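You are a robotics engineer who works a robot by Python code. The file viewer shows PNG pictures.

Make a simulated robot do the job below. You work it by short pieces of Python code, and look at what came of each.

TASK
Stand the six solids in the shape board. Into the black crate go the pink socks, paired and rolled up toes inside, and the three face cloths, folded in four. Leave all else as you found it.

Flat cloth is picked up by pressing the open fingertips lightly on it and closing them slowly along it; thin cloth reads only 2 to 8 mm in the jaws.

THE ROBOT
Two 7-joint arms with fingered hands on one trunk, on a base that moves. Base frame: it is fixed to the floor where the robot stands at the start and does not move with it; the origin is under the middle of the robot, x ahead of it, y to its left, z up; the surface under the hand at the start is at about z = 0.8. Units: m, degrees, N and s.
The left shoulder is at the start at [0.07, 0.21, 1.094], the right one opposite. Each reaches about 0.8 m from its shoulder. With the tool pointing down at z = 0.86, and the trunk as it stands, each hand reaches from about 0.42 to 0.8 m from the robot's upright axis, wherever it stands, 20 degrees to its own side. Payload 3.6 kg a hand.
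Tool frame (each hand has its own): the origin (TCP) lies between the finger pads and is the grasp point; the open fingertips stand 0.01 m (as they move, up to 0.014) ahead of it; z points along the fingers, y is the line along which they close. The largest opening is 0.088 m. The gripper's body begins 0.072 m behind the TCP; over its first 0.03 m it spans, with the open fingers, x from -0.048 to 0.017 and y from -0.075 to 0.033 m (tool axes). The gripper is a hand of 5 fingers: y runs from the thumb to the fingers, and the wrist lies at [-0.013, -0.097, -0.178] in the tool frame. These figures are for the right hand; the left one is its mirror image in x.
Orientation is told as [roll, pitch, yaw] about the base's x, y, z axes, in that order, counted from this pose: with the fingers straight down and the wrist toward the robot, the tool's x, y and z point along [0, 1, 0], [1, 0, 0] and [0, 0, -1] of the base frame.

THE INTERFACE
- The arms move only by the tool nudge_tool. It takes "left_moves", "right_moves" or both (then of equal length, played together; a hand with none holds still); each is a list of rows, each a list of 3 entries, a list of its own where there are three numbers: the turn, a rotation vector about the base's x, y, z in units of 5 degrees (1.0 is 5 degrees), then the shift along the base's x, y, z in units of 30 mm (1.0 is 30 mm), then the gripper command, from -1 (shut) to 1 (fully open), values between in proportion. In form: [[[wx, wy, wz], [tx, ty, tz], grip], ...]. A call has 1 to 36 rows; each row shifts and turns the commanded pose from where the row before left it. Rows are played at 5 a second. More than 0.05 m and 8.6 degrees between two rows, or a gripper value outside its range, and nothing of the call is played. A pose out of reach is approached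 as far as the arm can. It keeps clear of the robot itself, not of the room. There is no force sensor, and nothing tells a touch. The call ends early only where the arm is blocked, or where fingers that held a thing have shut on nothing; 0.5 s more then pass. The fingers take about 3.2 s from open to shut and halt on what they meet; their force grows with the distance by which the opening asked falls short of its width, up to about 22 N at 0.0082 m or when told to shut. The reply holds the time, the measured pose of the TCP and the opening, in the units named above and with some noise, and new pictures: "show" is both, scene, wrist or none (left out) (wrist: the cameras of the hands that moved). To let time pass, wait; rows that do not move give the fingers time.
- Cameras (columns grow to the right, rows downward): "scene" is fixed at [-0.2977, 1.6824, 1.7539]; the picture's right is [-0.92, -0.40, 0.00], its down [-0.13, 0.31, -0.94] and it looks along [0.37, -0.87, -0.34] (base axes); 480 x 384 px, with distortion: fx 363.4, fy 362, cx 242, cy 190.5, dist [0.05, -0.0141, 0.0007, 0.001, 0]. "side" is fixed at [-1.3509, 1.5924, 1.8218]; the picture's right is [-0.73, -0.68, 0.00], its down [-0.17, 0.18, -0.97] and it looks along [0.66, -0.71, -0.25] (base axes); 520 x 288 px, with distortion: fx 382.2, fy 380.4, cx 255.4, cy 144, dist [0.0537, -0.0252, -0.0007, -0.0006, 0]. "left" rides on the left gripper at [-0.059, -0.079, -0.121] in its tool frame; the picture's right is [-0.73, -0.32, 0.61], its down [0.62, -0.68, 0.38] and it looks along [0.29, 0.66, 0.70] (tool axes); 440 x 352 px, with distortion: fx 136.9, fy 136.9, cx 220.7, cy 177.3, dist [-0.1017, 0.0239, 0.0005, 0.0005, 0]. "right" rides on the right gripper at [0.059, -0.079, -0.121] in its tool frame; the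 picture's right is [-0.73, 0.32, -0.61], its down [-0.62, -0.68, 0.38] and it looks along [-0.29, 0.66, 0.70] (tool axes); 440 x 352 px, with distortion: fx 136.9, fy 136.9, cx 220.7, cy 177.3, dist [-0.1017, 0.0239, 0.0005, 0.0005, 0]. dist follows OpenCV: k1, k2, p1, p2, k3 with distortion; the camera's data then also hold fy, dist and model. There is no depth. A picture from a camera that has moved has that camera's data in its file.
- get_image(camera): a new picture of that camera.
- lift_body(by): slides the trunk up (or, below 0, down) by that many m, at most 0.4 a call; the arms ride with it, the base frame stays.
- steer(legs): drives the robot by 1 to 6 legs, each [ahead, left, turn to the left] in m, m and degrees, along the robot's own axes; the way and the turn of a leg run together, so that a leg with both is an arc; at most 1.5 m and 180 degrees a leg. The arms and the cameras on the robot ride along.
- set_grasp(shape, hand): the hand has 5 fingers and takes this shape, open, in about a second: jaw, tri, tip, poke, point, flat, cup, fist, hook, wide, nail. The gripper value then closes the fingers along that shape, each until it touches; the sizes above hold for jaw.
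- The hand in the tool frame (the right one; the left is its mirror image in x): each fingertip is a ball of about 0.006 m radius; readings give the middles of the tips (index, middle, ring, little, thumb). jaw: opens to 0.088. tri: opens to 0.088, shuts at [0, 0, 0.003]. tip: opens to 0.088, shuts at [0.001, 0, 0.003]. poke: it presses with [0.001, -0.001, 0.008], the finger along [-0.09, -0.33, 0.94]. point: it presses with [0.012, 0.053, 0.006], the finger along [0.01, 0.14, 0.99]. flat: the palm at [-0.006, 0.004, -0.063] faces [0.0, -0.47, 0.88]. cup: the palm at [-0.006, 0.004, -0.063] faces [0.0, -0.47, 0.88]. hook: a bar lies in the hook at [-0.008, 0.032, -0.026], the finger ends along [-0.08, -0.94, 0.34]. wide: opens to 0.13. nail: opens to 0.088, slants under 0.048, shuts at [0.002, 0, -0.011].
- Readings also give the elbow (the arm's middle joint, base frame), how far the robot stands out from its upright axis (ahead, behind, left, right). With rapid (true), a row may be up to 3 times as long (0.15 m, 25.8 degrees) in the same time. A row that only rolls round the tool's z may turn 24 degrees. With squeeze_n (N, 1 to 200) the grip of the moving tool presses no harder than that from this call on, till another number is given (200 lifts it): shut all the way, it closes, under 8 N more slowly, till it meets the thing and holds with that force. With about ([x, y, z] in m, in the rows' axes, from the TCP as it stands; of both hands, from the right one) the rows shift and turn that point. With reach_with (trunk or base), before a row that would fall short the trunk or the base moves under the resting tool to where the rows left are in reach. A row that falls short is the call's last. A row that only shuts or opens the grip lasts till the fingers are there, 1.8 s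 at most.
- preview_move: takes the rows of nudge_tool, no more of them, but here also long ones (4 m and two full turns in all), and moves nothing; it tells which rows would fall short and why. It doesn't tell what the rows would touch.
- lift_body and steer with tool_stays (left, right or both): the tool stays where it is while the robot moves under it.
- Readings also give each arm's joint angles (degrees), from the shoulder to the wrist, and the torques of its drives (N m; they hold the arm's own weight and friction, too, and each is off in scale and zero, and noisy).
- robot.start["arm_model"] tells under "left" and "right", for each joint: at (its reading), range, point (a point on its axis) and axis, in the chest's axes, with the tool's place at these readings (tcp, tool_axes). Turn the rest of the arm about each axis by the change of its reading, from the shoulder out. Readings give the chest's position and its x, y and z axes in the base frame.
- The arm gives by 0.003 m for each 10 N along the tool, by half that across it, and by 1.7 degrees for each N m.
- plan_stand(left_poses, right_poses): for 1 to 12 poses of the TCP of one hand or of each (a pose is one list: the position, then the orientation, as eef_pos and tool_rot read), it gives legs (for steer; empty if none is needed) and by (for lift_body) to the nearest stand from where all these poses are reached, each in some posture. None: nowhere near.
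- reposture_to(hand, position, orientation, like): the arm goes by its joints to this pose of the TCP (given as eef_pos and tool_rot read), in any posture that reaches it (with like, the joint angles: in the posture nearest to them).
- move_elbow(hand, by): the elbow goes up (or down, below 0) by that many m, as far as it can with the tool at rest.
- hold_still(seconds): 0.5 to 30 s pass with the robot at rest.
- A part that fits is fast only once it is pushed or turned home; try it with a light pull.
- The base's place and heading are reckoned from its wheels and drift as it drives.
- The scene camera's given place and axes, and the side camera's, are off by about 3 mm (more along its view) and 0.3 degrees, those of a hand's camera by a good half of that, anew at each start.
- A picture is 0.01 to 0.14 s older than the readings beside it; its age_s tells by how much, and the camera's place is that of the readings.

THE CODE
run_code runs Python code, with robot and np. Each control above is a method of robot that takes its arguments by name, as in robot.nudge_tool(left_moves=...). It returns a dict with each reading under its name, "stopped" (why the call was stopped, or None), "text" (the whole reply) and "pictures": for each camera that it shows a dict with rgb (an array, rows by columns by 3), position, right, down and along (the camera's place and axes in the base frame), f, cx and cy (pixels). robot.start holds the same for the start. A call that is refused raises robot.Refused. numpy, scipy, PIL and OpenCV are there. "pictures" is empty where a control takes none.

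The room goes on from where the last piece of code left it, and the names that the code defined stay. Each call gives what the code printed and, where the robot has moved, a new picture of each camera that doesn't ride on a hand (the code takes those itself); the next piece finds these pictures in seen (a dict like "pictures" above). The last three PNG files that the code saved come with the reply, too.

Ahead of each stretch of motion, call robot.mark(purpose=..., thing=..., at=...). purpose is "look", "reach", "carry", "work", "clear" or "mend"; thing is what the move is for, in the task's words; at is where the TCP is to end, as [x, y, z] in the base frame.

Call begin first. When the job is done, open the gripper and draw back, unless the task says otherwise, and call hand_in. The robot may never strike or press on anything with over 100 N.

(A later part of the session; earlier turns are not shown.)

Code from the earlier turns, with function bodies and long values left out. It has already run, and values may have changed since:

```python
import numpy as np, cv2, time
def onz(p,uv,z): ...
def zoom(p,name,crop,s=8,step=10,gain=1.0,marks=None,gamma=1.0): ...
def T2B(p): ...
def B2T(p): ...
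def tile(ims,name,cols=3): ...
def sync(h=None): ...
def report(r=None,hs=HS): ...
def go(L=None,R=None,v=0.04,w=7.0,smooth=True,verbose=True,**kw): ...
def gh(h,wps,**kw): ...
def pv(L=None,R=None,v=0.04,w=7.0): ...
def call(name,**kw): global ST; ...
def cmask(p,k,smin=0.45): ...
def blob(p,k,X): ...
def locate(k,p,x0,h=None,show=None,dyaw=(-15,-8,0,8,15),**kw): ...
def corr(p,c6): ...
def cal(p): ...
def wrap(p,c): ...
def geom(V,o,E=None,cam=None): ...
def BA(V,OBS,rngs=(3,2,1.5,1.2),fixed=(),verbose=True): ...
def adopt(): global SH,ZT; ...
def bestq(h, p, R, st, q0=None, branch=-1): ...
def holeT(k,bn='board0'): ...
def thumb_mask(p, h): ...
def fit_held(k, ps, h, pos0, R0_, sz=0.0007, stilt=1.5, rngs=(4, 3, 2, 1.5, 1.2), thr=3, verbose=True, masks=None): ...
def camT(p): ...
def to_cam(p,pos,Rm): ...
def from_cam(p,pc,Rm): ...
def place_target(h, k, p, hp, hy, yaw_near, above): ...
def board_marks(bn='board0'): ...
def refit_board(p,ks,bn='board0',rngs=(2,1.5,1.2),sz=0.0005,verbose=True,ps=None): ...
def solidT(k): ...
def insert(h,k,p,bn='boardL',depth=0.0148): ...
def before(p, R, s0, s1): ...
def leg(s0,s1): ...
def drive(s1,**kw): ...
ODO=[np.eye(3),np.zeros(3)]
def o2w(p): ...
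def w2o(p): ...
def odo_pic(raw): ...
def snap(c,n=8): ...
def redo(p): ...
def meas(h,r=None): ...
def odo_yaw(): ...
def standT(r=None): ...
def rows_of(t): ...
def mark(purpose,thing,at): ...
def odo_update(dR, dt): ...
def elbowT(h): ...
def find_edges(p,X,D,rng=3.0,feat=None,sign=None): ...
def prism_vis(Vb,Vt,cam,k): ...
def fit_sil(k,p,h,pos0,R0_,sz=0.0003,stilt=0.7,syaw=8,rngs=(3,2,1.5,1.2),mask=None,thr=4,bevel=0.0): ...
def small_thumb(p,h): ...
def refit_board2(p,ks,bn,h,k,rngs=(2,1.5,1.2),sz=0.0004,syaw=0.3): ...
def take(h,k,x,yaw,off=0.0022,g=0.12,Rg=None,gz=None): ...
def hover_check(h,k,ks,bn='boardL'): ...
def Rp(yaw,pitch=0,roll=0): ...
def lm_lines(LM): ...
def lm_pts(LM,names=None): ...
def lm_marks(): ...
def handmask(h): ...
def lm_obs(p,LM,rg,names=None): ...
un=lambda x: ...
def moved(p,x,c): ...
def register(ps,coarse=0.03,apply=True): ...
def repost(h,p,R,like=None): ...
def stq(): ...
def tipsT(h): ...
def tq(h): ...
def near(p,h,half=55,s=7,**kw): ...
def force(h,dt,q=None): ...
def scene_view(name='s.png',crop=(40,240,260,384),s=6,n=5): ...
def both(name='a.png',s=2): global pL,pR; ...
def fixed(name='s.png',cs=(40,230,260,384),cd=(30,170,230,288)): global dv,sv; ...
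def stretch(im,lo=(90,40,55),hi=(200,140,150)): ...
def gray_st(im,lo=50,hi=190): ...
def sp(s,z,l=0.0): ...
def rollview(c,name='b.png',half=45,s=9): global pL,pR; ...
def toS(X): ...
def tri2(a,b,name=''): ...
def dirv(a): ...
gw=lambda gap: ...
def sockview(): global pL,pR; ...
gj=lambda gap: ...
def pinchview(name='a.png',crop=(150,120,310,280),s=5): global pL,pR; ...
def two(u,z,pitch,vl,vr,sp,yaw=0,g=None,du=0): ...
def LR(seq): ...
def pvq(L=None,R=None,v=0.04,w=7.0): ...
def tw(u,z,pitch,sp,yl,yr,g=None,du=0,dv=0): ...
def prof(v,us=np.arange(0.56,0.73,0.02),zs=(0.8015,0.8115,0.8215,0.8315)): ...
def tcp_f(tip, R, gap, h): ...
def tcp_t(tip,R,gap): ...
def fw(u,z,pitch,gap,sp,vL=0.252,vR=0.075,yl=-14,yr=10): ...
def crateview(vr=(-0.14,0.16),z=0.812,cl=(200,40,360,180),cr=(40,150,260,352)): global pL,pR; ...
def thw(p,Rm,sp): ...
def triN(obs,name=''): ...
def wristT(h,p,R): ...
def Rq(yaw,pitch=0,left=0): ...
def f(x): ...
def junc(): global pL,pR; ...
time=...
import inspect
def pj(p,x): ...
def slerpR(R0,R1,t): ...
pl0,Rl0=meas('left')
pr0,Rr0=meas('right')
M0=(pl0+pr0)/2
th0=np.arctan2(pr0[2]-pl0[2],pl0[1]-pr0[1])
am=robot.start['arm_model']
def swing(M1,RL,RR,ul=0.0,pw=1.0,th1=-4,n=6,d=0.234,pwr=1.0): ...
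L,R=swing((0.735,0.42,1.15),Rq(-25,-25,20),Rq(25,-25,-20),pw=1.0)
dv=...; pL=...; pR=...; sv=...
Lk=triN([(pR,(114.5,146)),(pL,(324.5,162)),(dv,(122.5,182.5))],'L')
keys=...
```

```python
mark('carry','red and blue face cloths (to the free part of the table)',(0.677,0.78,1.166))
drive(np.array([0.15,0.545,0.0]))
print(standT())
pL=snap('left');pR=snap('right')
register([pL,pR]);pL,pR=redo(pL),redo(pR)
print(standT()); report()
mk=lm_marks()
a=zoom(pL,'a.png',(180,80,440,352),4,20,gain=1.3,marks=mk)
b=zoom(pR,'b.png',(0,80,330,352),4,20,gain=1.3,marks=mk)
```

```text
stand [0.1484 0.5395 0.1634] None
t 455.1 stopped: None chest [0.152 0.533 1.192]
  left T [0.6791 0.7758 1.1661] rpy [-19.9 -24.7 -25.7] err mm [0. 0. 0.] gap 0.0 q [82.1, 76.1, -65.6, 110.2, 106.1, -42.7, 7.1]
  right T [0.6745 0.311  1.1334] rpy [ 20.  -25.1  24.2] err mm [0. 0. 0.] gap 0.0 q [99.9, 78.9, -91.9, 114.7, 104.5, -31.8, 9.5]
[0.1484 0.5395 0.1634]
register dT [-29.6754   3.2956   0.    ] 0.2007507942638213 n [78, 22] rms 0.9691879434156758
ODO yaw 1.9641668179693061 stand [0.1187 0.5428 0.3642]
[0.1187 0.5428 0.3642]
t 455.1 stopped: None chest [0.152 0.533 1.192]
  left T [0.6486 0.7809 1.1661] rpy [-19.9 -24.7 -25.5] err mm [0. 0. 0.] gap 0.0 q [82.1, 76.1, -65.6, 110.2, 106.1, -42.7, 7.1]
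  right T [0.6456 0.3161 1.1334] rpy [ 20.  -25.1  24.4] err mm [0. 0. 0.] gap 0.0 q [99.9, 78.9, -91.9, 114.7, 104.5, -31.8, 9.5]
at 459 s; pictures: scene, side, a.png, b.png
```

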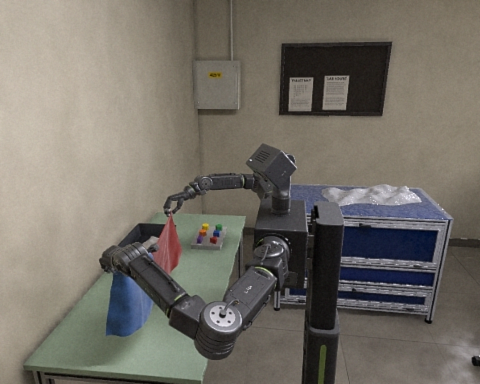

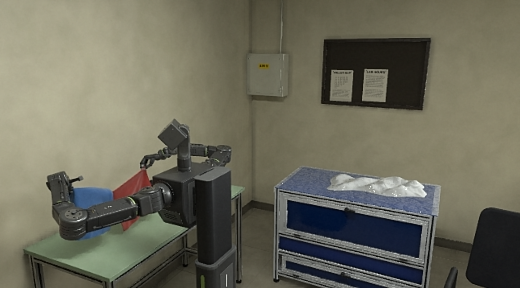

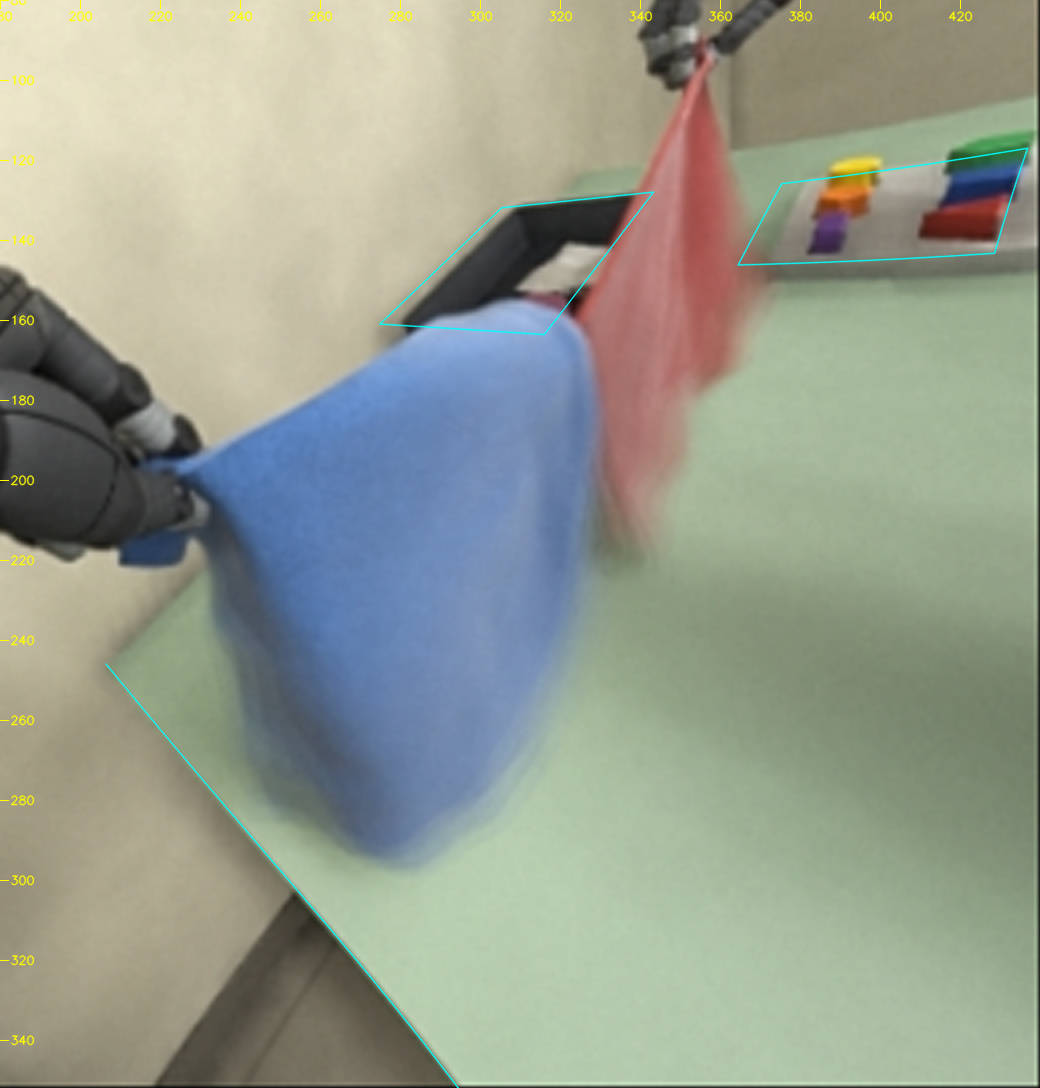

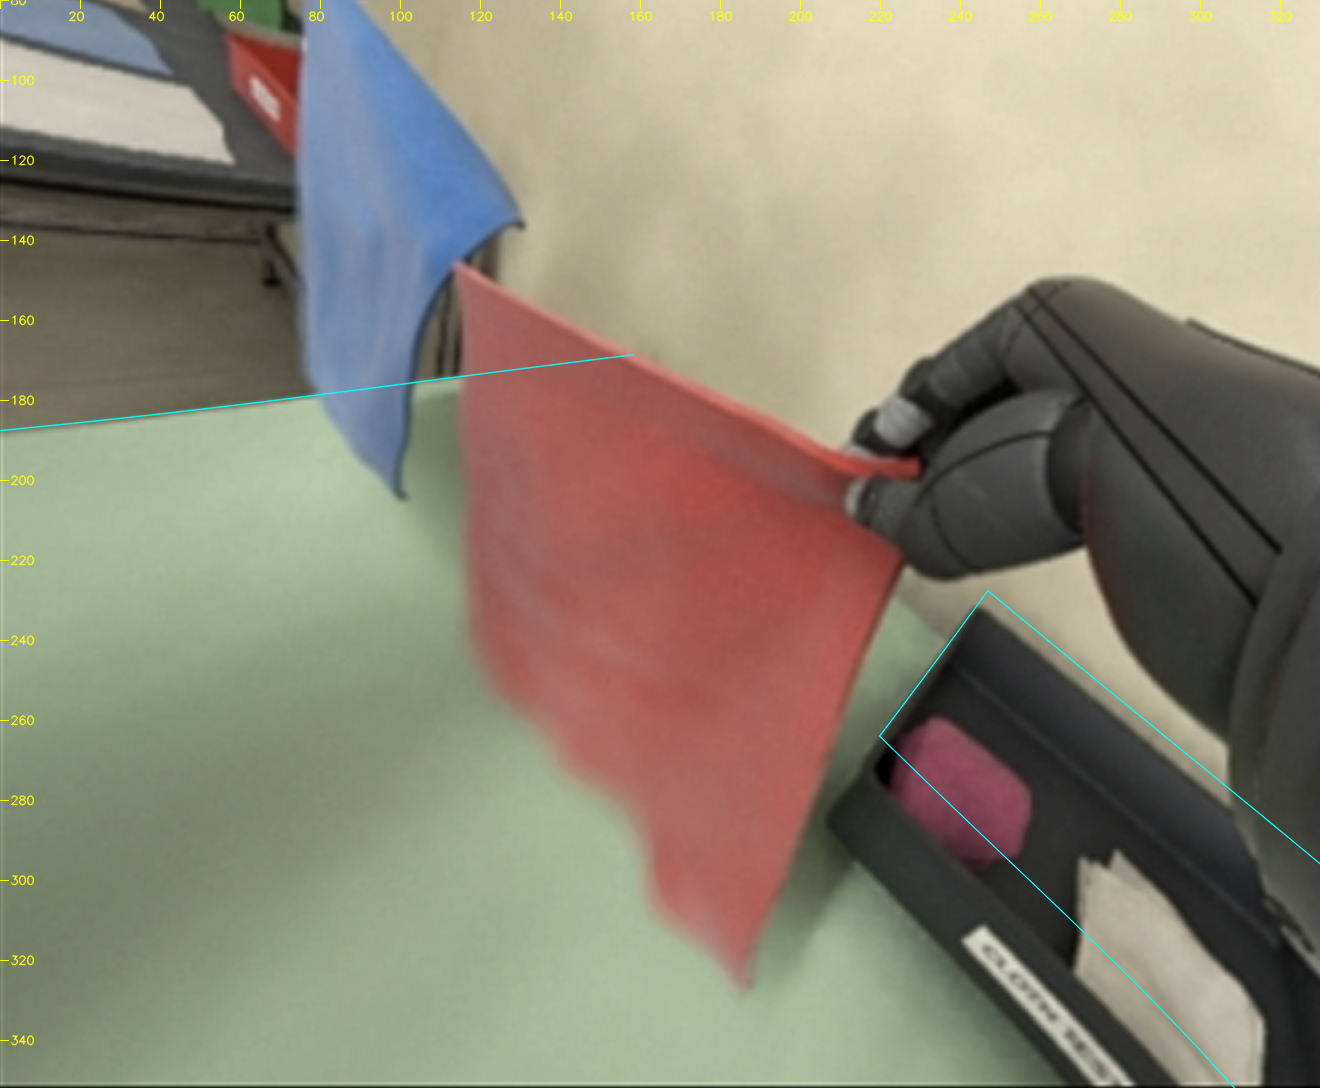

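```python
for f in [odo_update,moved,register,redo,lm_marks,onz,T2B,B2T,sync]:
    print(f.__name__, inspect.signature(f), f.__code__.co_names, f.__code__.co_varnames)
print(ODO)
print([ (type(m), np.array(m).shape if not isinstance(m,dict) else m.keys()) for m in mk])
print(mk)
```

```text
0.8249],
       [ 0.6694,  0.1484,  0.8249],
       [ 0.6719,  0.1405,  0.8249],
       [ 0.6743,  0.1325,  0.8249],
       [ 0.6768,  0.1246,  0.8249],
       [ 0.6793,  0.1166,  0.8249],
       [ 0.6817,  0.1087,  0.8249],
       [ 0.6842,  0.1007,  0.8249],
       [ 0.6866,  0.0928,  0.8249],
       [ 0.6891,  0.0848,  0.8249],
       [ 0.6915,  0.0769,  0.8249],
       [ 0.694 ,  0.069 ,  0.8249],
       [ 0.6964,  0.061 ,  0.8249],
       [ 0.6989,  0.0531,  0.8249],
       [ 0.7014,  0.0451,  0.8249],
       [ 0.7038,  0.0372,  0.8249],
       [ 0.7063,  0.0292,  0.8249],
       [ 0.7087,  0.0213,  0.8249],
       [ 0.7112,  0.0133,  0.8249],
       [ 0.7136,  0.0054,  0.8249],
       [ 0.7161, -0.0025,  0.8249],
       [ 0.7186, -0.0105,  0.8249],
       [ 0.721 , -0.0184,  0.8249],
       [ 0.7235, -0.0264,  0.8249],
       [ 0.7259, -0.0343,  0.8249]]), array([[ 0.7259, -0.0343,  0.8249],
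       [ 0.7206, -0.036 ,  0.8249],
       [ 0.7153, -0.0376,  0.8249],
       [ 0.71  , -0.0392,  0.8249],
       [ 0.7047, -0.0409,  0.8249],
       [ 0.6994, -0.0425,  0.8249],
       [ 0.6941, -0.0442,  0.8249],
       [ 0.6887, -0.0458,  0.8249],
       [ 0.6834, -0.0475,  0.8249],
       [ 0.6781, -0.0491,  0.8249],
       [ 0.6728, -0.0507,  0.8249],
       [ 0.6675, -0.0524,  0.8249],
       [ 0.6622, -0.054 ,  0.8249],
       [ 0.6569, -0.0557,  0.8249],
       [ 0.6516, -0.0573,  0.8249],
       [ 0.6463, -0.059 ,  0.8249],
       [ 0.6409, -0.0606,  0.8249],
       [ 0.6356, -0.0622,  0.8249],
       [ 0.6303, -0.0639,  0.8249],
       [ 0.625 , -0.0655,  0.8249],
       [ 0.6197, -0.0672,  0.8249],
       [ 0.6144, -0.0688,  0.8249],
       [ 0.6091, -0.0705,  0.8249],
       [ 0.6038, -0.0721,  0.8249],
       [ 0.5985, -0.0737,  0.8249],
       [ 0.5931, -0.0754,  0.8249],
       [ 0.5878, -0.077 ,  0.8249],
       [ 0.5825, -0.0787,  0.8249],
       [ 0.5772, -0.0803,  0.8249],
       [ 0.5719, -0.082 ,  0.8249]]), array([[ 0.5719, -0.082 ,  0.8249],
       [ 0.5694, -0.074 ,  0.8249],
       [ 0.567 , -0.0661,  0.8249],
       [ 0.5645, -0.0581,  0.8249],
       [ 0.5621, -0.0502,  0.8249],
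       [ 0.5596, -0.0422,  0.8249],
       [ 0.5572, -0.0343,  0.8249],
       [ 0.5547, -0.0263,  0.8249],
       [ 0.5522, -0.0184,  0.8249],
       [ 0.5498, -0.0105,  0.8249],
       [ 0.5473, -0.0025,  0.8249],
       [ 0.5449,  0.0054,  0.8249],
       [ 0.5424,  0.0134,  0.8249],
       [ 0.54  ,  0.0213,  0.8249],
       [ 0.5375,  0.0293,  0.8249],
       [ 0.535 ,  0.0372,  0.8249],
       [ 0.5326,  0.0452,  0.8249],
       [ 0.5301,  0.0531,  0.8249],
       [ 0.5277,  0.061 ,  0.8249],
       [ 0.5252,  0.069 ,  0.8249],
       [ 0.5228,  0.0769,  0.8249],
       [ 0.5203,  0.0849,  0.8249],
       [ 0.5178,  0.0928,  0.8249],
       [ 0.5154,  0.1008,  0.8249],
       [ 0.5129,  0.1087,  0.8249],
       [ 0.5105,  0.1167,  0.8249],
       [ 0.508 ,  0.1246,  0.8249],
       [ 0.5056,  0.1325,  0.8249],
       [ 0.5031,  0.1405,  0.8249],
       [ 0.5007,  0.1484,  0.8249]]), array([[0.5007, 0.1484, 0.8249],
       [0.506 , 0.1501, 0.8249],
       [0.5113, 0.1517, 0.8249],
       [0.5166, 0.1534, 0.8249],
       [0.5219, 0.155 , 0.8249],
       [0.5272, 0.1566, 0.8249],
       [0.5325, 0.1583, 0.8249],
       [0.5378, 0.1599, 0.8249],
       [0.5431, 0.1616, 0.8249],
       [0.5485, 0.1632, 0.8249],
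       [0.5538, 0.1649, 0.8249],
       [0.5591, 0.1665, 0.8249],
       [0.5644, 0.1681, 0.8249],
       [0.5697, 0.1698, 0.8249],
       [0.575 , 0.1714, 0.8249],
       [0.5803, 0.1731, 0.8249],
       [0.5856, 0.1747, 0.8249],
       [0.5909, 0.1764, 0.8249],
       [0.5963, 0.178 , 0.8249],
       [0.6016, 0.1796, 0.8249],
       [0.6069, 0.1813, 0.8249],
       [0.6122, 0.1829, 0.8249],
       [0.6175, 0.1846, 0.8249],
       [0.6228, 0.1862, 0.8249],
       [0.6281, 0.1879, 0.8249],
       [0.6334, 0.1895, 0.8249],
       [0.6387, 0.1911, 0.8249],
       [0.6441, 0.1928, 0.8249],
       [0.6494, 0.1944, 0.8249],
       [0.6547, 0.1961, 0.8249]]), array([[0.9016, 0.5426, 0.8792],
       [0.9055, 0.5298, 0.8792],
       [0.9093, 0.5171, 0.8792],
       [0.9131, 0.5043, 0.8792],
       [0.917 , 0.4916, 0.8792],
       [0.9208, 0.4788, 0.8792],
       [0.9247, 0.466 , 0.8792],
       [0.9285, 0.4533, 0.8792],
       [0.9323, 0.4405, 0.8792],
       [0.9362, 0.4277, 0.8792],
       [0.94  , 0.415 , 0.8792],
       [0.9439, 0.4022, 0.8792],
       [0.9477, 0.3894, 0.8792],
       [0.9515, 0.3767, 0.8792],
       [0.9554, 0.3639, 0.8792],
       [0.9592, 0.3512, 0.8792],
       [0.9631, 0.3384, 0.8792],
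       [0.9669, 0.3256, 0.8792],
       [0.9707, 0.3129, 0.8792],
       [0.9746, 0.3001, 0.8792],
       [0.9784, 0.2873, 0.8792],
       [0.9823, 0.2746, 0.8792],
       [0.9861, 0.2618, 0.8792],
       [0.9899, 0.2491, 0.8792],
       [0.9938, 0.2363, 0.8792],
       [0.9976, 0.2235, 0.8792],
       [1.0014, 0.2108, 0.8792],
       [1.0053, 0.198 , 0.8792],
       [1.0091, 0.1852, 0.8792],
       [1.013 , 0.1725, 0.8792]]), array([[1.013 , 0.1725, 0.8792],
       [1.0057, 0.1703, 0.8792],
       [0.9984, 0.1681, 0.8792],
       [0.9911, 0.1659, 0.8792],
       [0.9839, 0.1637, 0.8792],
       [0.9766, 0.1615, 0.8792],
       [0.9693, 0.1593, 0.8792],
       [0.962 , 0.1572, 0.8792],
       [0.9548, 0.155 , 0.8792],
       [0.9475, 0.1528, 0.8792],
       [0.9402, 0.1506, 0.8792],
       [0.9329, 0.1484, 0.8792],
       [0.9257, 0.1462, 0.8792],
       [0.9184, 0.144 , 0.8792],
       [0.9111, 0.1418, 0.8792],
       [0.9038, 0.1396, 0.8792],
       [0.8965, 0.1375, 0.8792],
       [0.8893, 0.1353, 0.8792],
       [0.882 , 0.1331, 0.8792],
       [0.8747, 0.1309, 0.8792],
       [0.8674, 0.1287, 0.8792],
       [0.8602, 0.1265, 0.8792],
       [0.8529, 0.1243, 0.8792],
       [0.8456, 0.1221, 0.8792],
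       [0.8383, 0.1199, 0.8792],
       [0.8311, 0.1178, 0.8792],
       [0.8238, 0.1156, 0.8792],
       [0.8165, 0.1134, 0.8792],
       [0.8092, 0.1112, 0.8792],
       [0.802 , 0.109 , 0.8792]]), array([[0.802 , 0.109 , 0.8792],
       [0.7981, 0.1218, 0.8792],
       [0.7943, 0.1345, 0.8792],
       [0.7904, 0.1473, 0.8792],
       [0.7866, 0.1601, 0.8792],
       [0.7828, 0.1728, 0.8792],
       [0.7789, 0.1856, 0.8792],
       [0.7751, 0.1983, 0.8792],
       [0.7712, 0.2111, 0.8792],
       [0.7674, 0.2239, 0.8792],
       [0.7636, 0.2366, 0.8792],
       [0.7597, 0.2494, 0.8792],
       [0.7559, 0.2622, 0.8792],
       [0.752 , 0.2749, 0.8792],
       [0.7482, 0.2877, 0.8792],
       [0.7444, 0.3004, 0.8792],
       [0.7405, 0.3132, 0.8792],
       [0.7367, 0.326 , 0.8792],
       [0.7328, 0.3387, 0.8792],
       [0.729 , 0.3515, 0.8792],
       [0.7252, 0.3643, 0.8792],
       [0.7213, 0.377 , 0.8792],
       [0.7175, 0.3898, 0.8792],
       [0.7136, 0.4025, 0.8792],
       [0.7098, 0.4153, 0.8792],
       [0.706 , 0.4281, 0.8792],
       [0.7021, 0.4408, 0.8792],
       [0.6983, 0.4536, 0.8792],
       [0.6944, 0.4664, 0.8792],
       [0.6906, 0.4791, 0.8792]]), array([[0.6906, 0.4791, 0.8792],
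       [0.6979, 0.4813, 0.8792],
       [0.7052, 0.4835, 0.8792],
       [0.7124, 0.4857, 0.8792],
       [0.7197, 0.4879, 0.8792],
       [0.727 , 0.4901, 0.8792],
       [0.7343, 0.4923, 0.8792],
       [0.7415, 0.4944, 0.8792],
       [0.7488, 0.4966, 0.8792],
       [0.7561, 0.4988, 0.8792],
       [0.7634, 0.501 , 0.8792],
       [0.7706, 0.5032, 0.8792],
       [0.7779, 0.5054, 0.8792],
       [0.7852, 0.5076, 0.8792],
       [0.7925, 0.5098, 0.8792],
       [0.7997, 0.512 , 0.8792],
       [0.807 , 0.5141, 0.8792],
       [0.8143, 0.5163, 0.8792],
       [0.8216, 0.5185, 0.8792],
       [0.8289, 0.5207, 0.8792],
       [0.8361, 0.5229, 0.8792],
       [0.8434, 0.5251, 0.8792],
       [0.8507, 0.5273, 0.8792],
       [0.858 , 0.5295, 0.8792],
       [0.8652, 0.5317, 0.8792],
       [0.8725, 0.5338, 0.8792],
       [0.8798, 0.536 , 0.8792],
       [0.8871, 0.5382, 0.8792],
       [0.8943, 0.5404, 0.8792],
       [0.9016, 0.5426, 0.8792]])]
at 459 s; pictures: none, as the robot has not moved
```

```python
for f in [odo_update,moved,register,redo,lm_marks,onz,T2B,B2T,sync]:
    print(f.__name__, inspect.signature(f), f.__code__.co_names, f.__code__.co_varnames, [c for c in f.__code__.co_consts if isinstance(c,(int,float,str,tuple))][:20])
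print(ODO)
print([B2T(m[0]).round(4) for m in mk])
```

```text
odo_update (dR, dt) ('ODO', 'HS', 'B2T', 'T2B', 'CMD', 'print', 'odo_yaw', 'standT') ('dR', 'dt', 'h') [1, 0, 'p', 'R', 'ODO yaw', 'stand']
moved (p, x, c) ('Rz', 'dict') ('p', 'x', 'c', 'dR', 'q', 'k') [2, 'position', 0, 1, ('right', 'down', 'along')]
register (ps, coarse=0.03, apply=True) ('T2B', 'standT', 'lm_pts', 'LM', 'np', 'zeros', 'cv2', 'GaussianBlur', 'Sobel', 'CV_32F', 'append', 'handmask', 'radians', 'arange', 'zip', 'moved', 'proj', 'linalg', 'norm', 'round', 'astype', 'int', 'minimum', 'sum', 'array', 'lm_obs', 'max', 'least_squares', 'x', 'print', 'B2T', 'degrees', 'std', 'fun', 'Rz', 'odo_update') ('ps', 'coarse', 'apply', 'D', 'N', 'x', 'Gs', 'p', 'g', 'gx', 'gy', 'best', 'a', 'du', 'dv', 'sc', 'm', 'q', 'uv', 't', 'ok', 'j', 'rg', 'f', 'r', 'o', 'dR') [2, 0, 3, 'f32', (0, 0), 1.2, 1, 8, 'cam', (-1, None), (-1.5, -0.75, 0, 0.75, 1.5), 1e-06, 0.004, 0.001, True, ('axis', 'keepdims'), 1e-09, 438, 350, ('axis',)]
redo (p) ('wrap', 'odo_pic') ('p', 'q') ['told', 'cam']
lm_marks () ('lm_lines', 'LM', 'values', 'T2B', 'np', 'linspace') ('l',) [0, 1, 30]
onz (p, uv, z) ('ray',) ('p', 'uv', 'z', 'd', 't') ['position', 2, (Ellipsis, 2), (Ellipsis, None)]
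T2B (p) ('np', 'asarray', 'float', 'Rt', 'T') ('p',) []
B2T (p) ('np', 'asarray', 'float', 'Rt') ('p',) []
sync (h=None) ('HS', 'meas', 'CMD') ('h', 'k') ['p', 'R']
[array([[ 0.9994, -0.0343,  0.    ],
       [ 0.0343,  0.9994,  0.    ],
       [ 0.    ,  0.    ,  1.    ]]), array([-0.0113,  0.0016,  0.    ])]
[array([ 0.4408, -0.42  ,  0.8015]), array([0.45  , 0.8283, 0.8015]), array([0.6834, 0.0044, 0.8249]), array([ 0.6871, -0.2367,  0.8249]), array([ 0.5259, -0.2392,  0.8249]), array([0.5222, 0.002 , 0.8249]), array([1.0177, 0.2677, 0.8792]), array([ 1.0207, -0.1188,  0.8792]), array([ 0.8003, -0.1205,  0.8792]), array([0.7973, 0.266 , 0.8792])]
at 459 s; pictures: none, as the robot has not moved
```

```python
odo_update(np.eye(3),T2B(np.array([0.0297,0,0])))
pL,pR=redo(pL),redo(pR)
register([pL,pR],coarse=0.008);pL,pR=redo(pL),redo(pR)
print(standT()); report()
a=zoom(pL,'a.png',(180,80,440,352),4,20,gain=1.3,marks=mk)
b=zoom(pR,'b.png',(0,80,330,352),4,20,gain=1.3,marks=mk)
```

```text
ODO yaw 1.9641668179693061 stand [0.1484 0.5428 0.3642]
register dT [-1.9365  4.1869  0.    ] -0.3532785233923845 n [69, 28] rms 0.6432686800209921
ODO yaw 1.6108882945769218 stand [0.1464 0.547  0.0109]
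[0.1464 0.547  0.0109]
t 455.1 stopped: None chest [0.152 0.533 1.192]
  left T [0.6779 0.7819 1.1661] rpy [-19.9 -24.7 -25.9] err mm [0. 0. 0.] gap 0.0 q [82.1, 76.1, -65.6, 110.2, 106.1, -42.7, 7.1]
  right T [0.672  0.317  1.1334] rpy [ 20.  -25.1  24. ] err mm [0. 0. 0.] gap 0.0 q [99.9, 78.9, -91.9, 114.7, 104.5, -31.8, 9.5]
at 459 s; pictures: a.png, b.png
```

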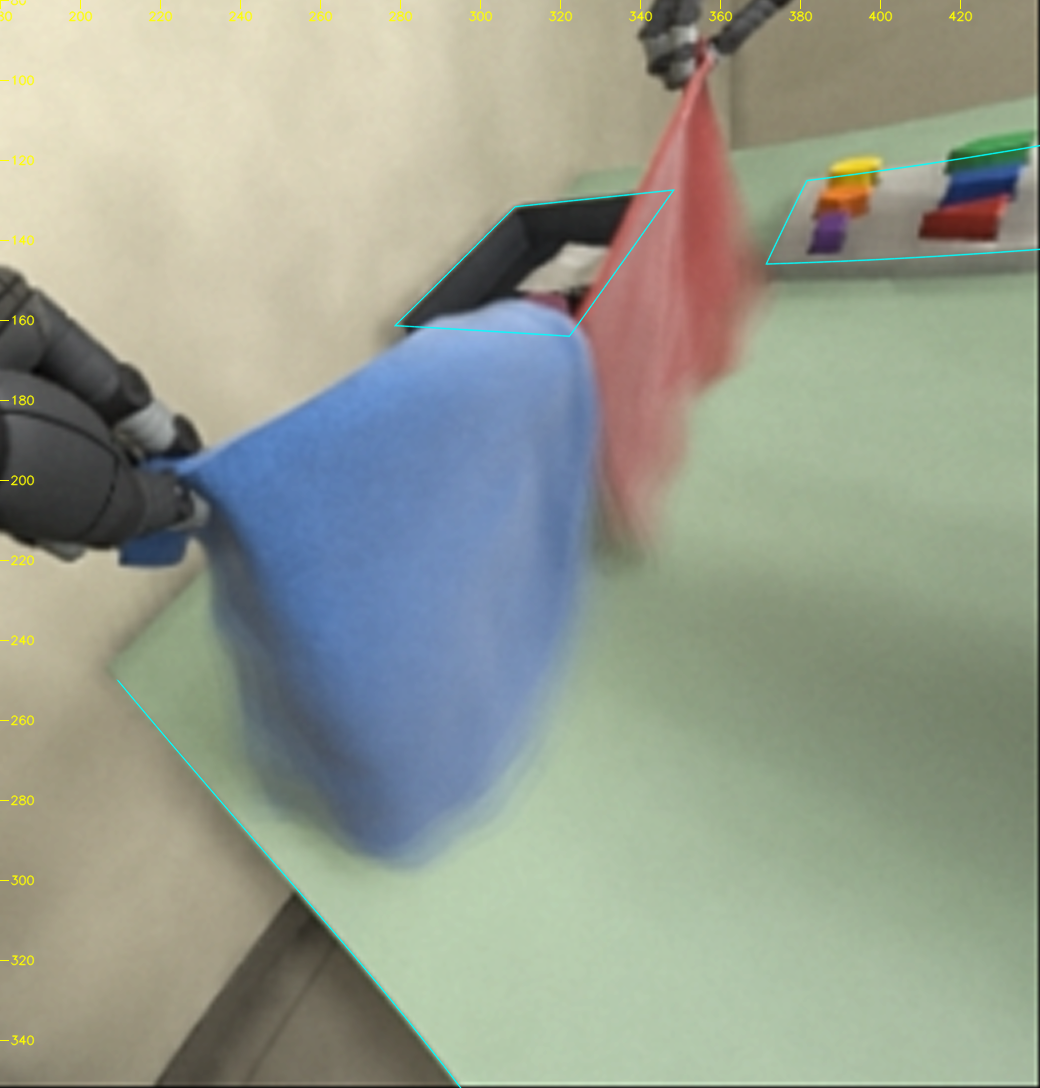

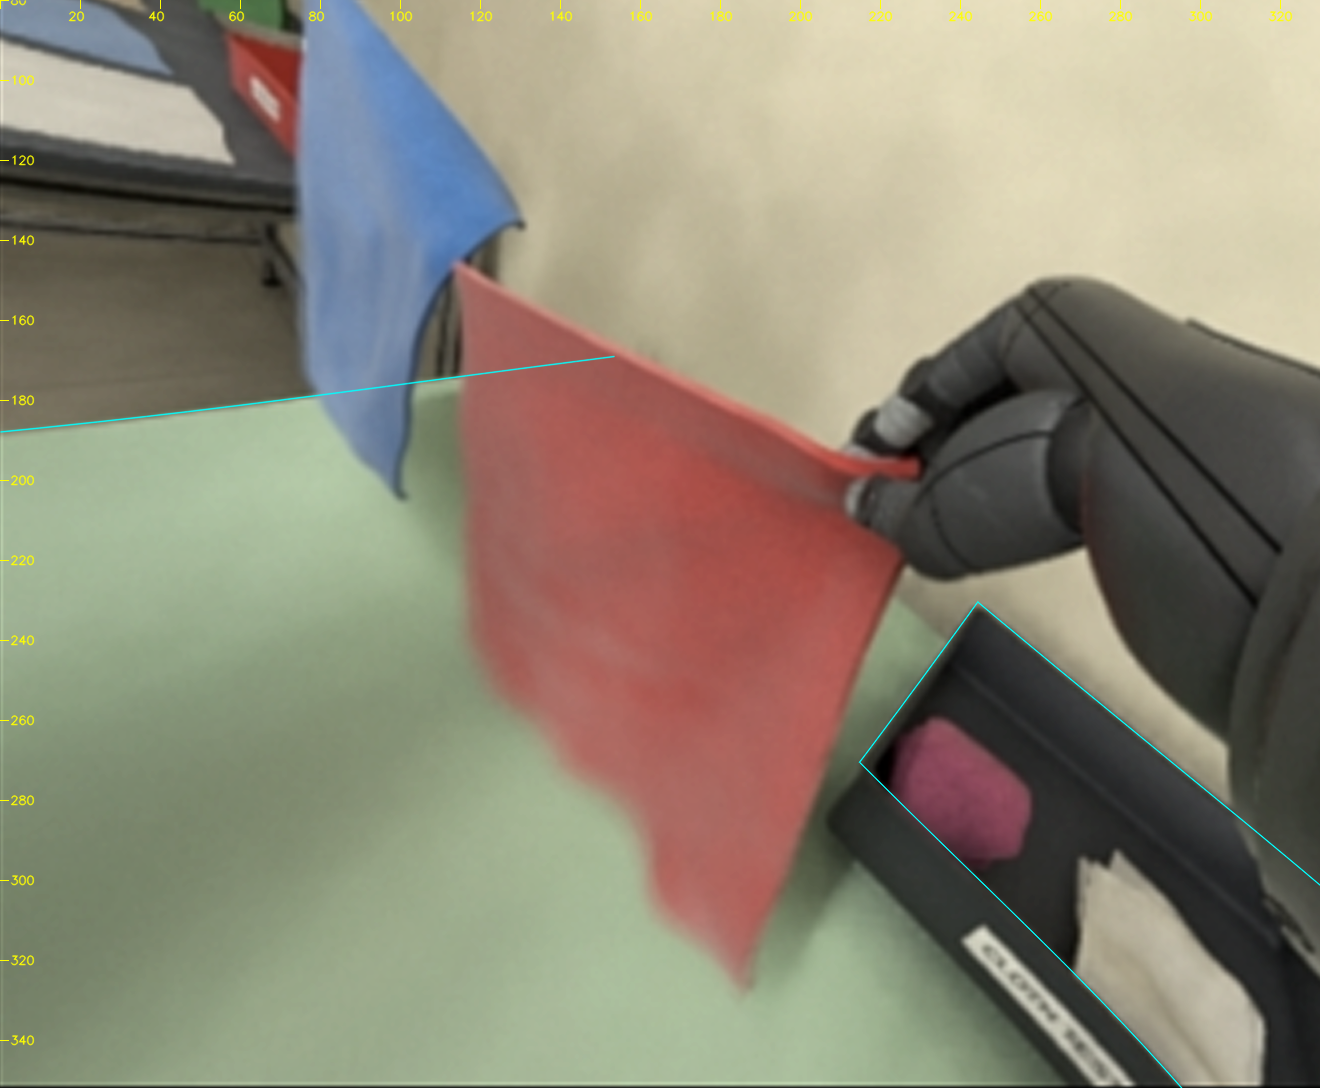

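```python
sync()
RL=Rq(-25,-25,12); RR=Rq(25,-25,-12)
L=[(np.array([0.75,0.824,1.140]),Rq(-25,-25,16),None,4),(np.array([0.875,0.824,1.120]),RL,None,5)]
R=[(np.array([0.75,0.338,1.130]),Rq(25,-25,-16),None,4),(np.array([0.875,0.338,1.112]),RR,None,5)]
if pvq(L=L,R=R):
    mark('carry','red and blue face cloths (lay them flat)',(0.51,0.79,0.82))
    go(L=L,R=R)
    pL=snap('left',3);pR=snap('right',3);sv=snap('scene',3);dv=snap('side',3)
    a=zoom(pL,'a.png',(180,60,440,352),4,20,gain=1.3,marks=mk)
    b=zoom(pR,'b.png',(20,40,330,352),4,20,gain=1.3,marks=mk)
    c1=zoom(sv,'c.png',(20,160,200,360),4,20,gain=1.3)
    c2=zoom(dv,'c.png',(30,120,180,260),6,20,gain=1.3)
    tile([c1,c2],'c.png',2)
```

```text
9 rows: every row is in reach
t 464.6 stopped: None chest [0.154 0.534 1.194]
  left T [0.8748 0.8252 1.1198] rpy [-12.1 -25.  -25. ] err mm [-0.2  1.2 -0.2] gap 0.0 q [82.4, 43.2, -63.2, 54.2, 106.3, -49.0, -25.1]
  right T [0.8748 0.339  1.1119] rpy [ 12.  -24.8  25. ] err mm [-0.2  1.  -0.1] gap 0.0 q [91.2, 42.2, -84.8, 62.9, 111.5, -35.8, -14.2]
at 468 s; pictures: scene, side, a.png, b.png, c.png
```

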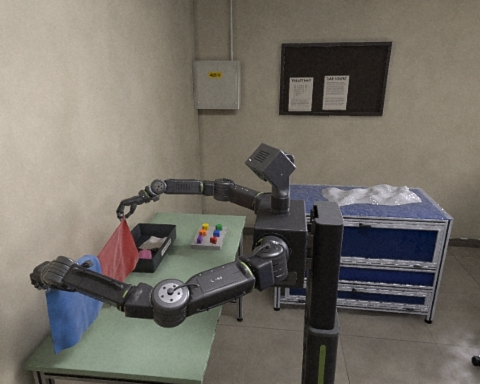

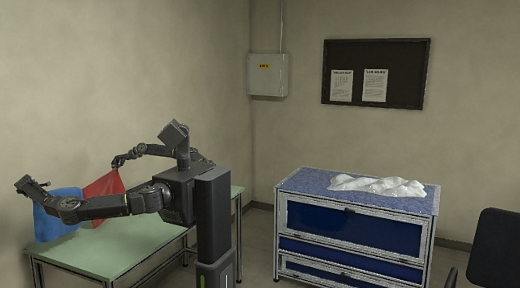

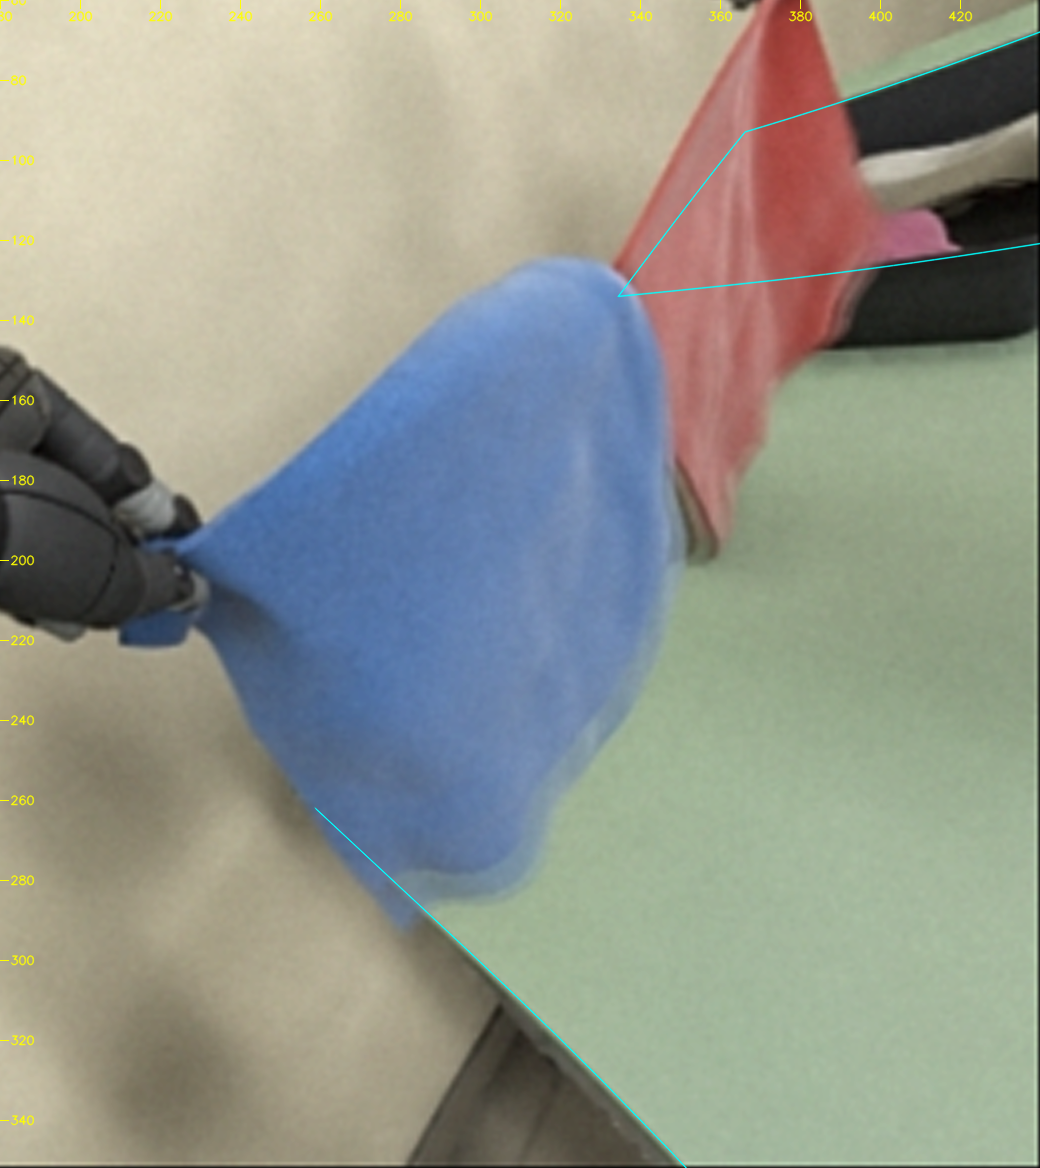

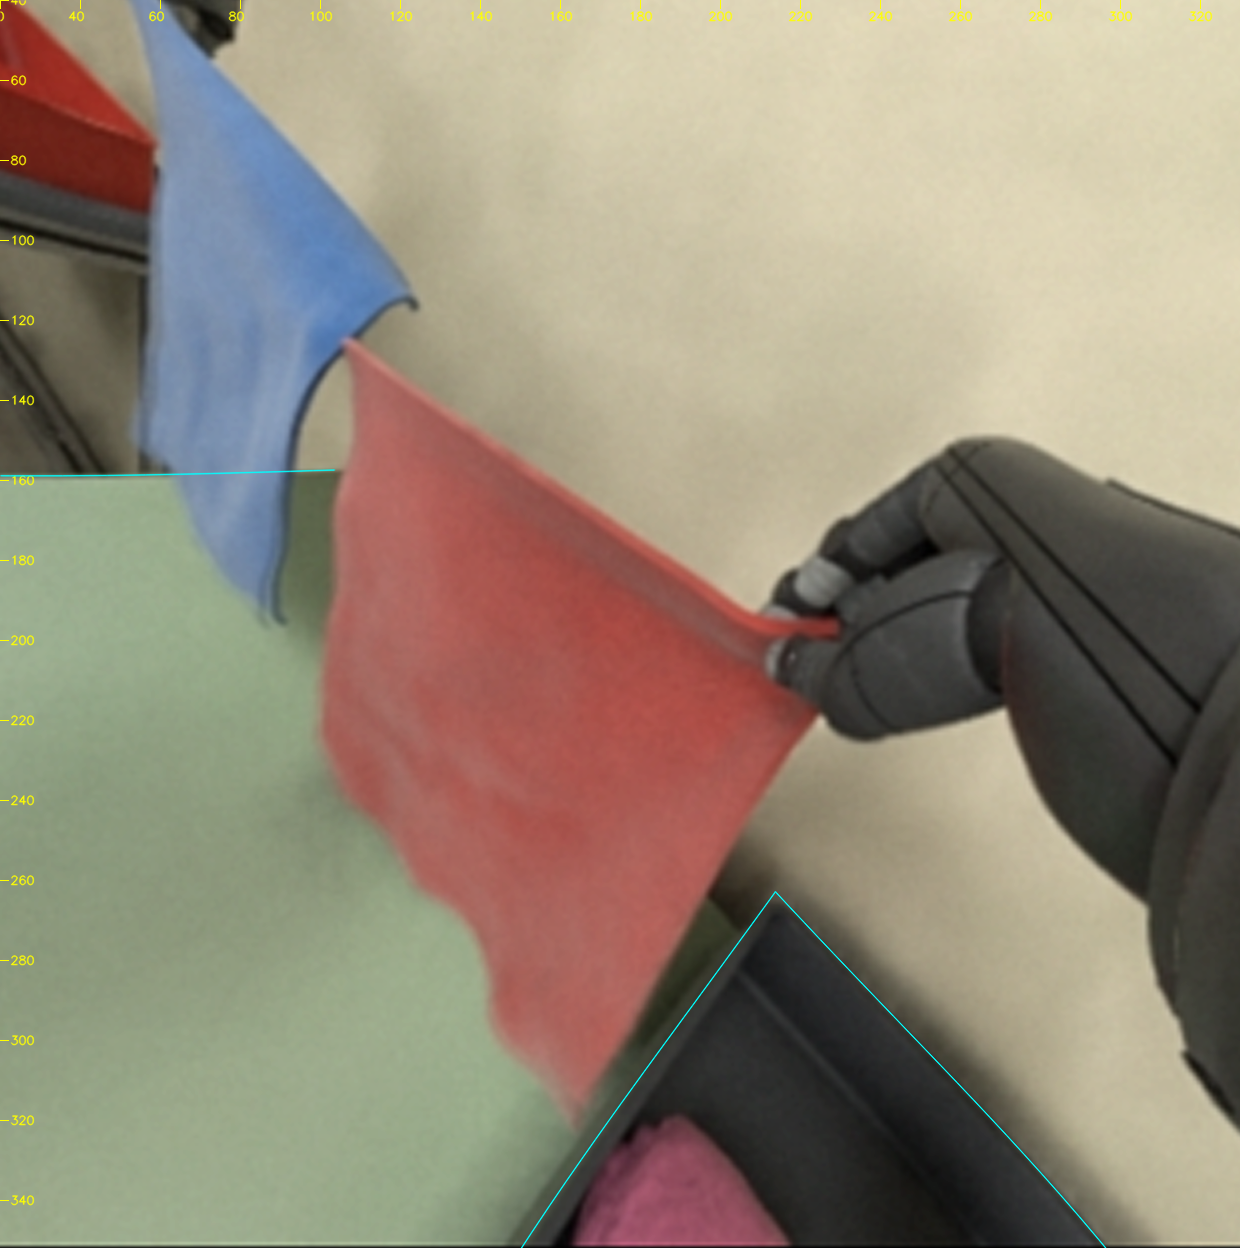

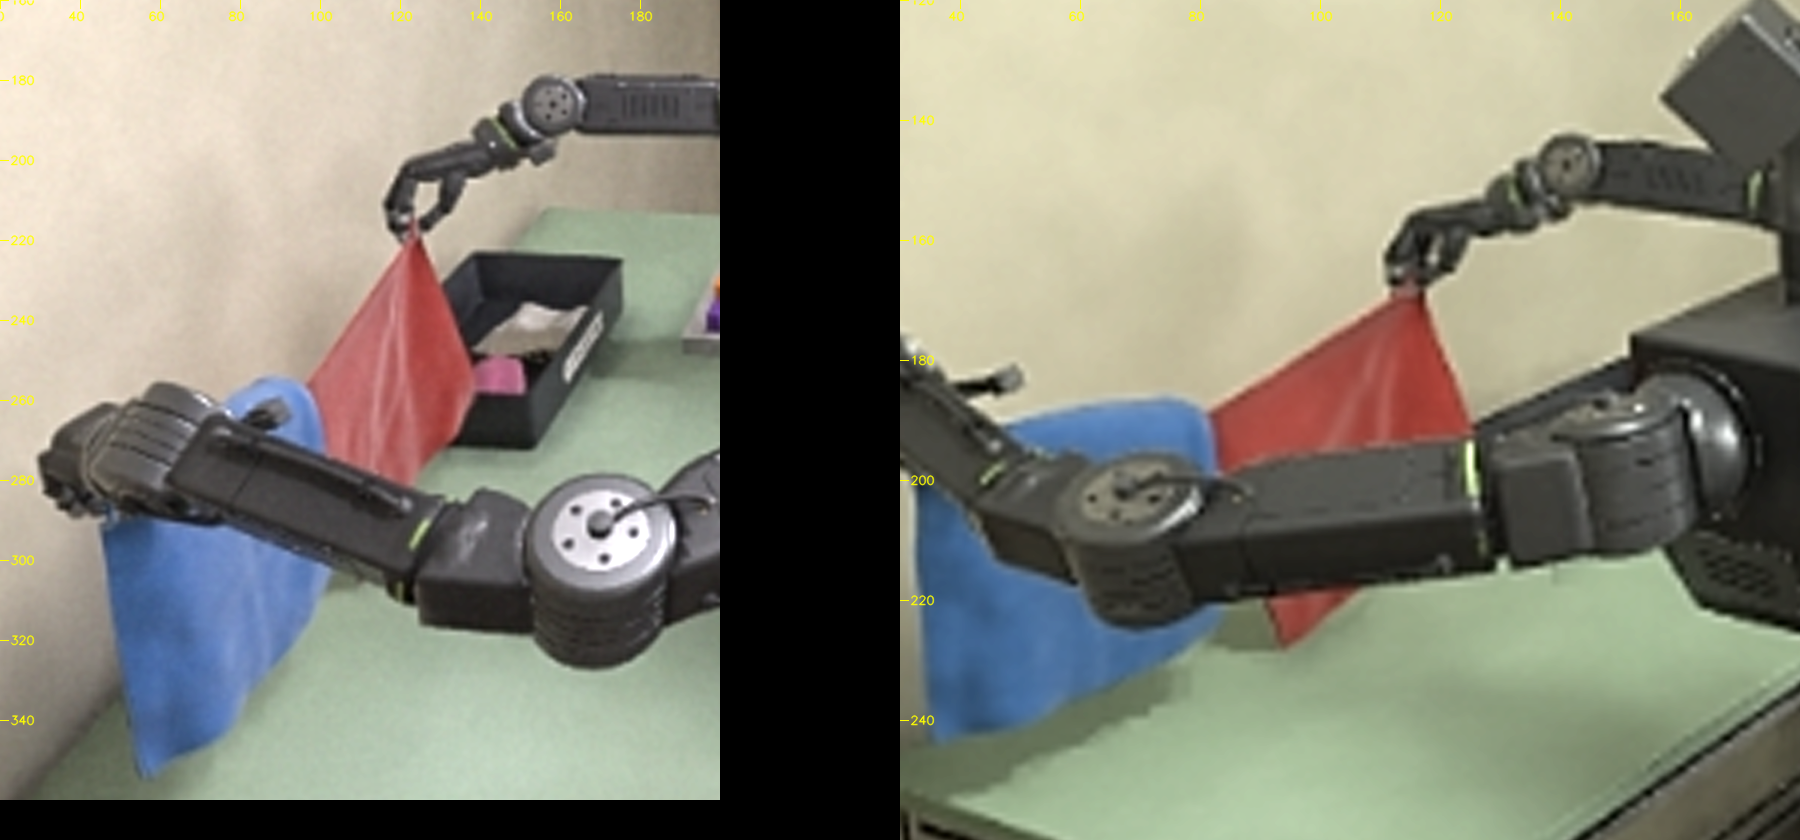

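```python
Lk=triN([(pR,(106.5,125.5)),(dv,(82,189.5))],'L')
C=triN([(pR,(100.5,225)),(pL,(357,200)),(dv,(94.3,228))],'C')
D=triN([(pR,(164.5,323)),(sv,(138.5,256))],'D')
Tt=triN([(pR,(54,150)),(pL,(280.5,293)),(sv,(57.5,354.5)),(dv,(36,243.5))],'T')
print(np.linalg.norm(Lk-meas('left')[0]),np.linalg.norm(Lk-meas('right')[0]))
```

```text
L [0.8687 0.5782 1.066 ] [[-0.6, 0.7], [-0.2, -0.2]]
C [0.8709 0.5304 0.8163] [[-1.7, 2.2], [-0.1, -0.4], [-1.0, -0.3]]
D [0.8501 0.2768 0.8988] [[0.8, -1.6], [0.4, 0.1]]
T [0.8822 0.8425 0.856 ] [[8.7, -7.4], [3.0, -2.5], [2.9, 2.3], [2.3, 2.5]]
0.25287592154135147 0.24364192538808663
at 468 s; pictures: none, as the robot has not moved
```

```python
pts=[(0.835,1.097,0,2),(0.79,1.072,0,2),(0.75,1.047,0,2),(0.66,0.96,-0.012,4),(0.572,0.868,-0.026,4),(0.537,0.836,-0.030,2),(0.512,0.821,-0.032,2)]
def lay(RLe,RRe):
    L=[];R=[]
    for u,z,d,n in pts:
        t=(0.875-u)/(0.875-0.512)
        L.append((np.array([u,0.825+d,z+0.006*(1-t)]),slerpR(RL,RLe,t),None,n))
        R.append((np.array([u,0.337+d,z]),slerpR(RR,RRe,t),None,n))
    return L,R
L,R=lay(Rq(-30,-12,0),Rq(30,-12,0))
if pvq(L=L,R=R):
    go(L=L,R=R)
    pL=snap('left');pR=snap('right');sv=snap('scene');dv=snap('side')
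    a=zoom(pL,'a.png',(140,20,440,300),4,20,gain=1.3)
    b=zoom(pR,'b.png',(0,20,300,300),4,20,gain=1.3)
    c1=zoom(sv,'c.png',(70,220,240,384),5,20,gain=1.3)
    c2=zoom(dv,'c.png',(40,170,190,280),6,20,gain=1.3)
    tile([c1,c2],'c.png',2)
```

```text
18 rows: every row is in reach
t 473.6 stopped: None chest [0.151 0.533 1.192]
  left T [0.5118 0.7932 0.8213] rpy [  0.  -12.2 -30. ] err mm [-0.2  0.2  0.3] gap 0.0 q [29.2, 84.0, -78.4, 130.0, -9.1, -23.8, 74.9]
  right T [0.511  0.3056 0.8218] rpy [  0.  -11.9  29.8] err mm [-1.   0.6  0.8] gap 0.0 q [50.0, 83.3, -100.0, 130.6, -11.3, -25.6, 78.8]
at 474 s; pictures: scene, side, a.png, b.png, c.png
```

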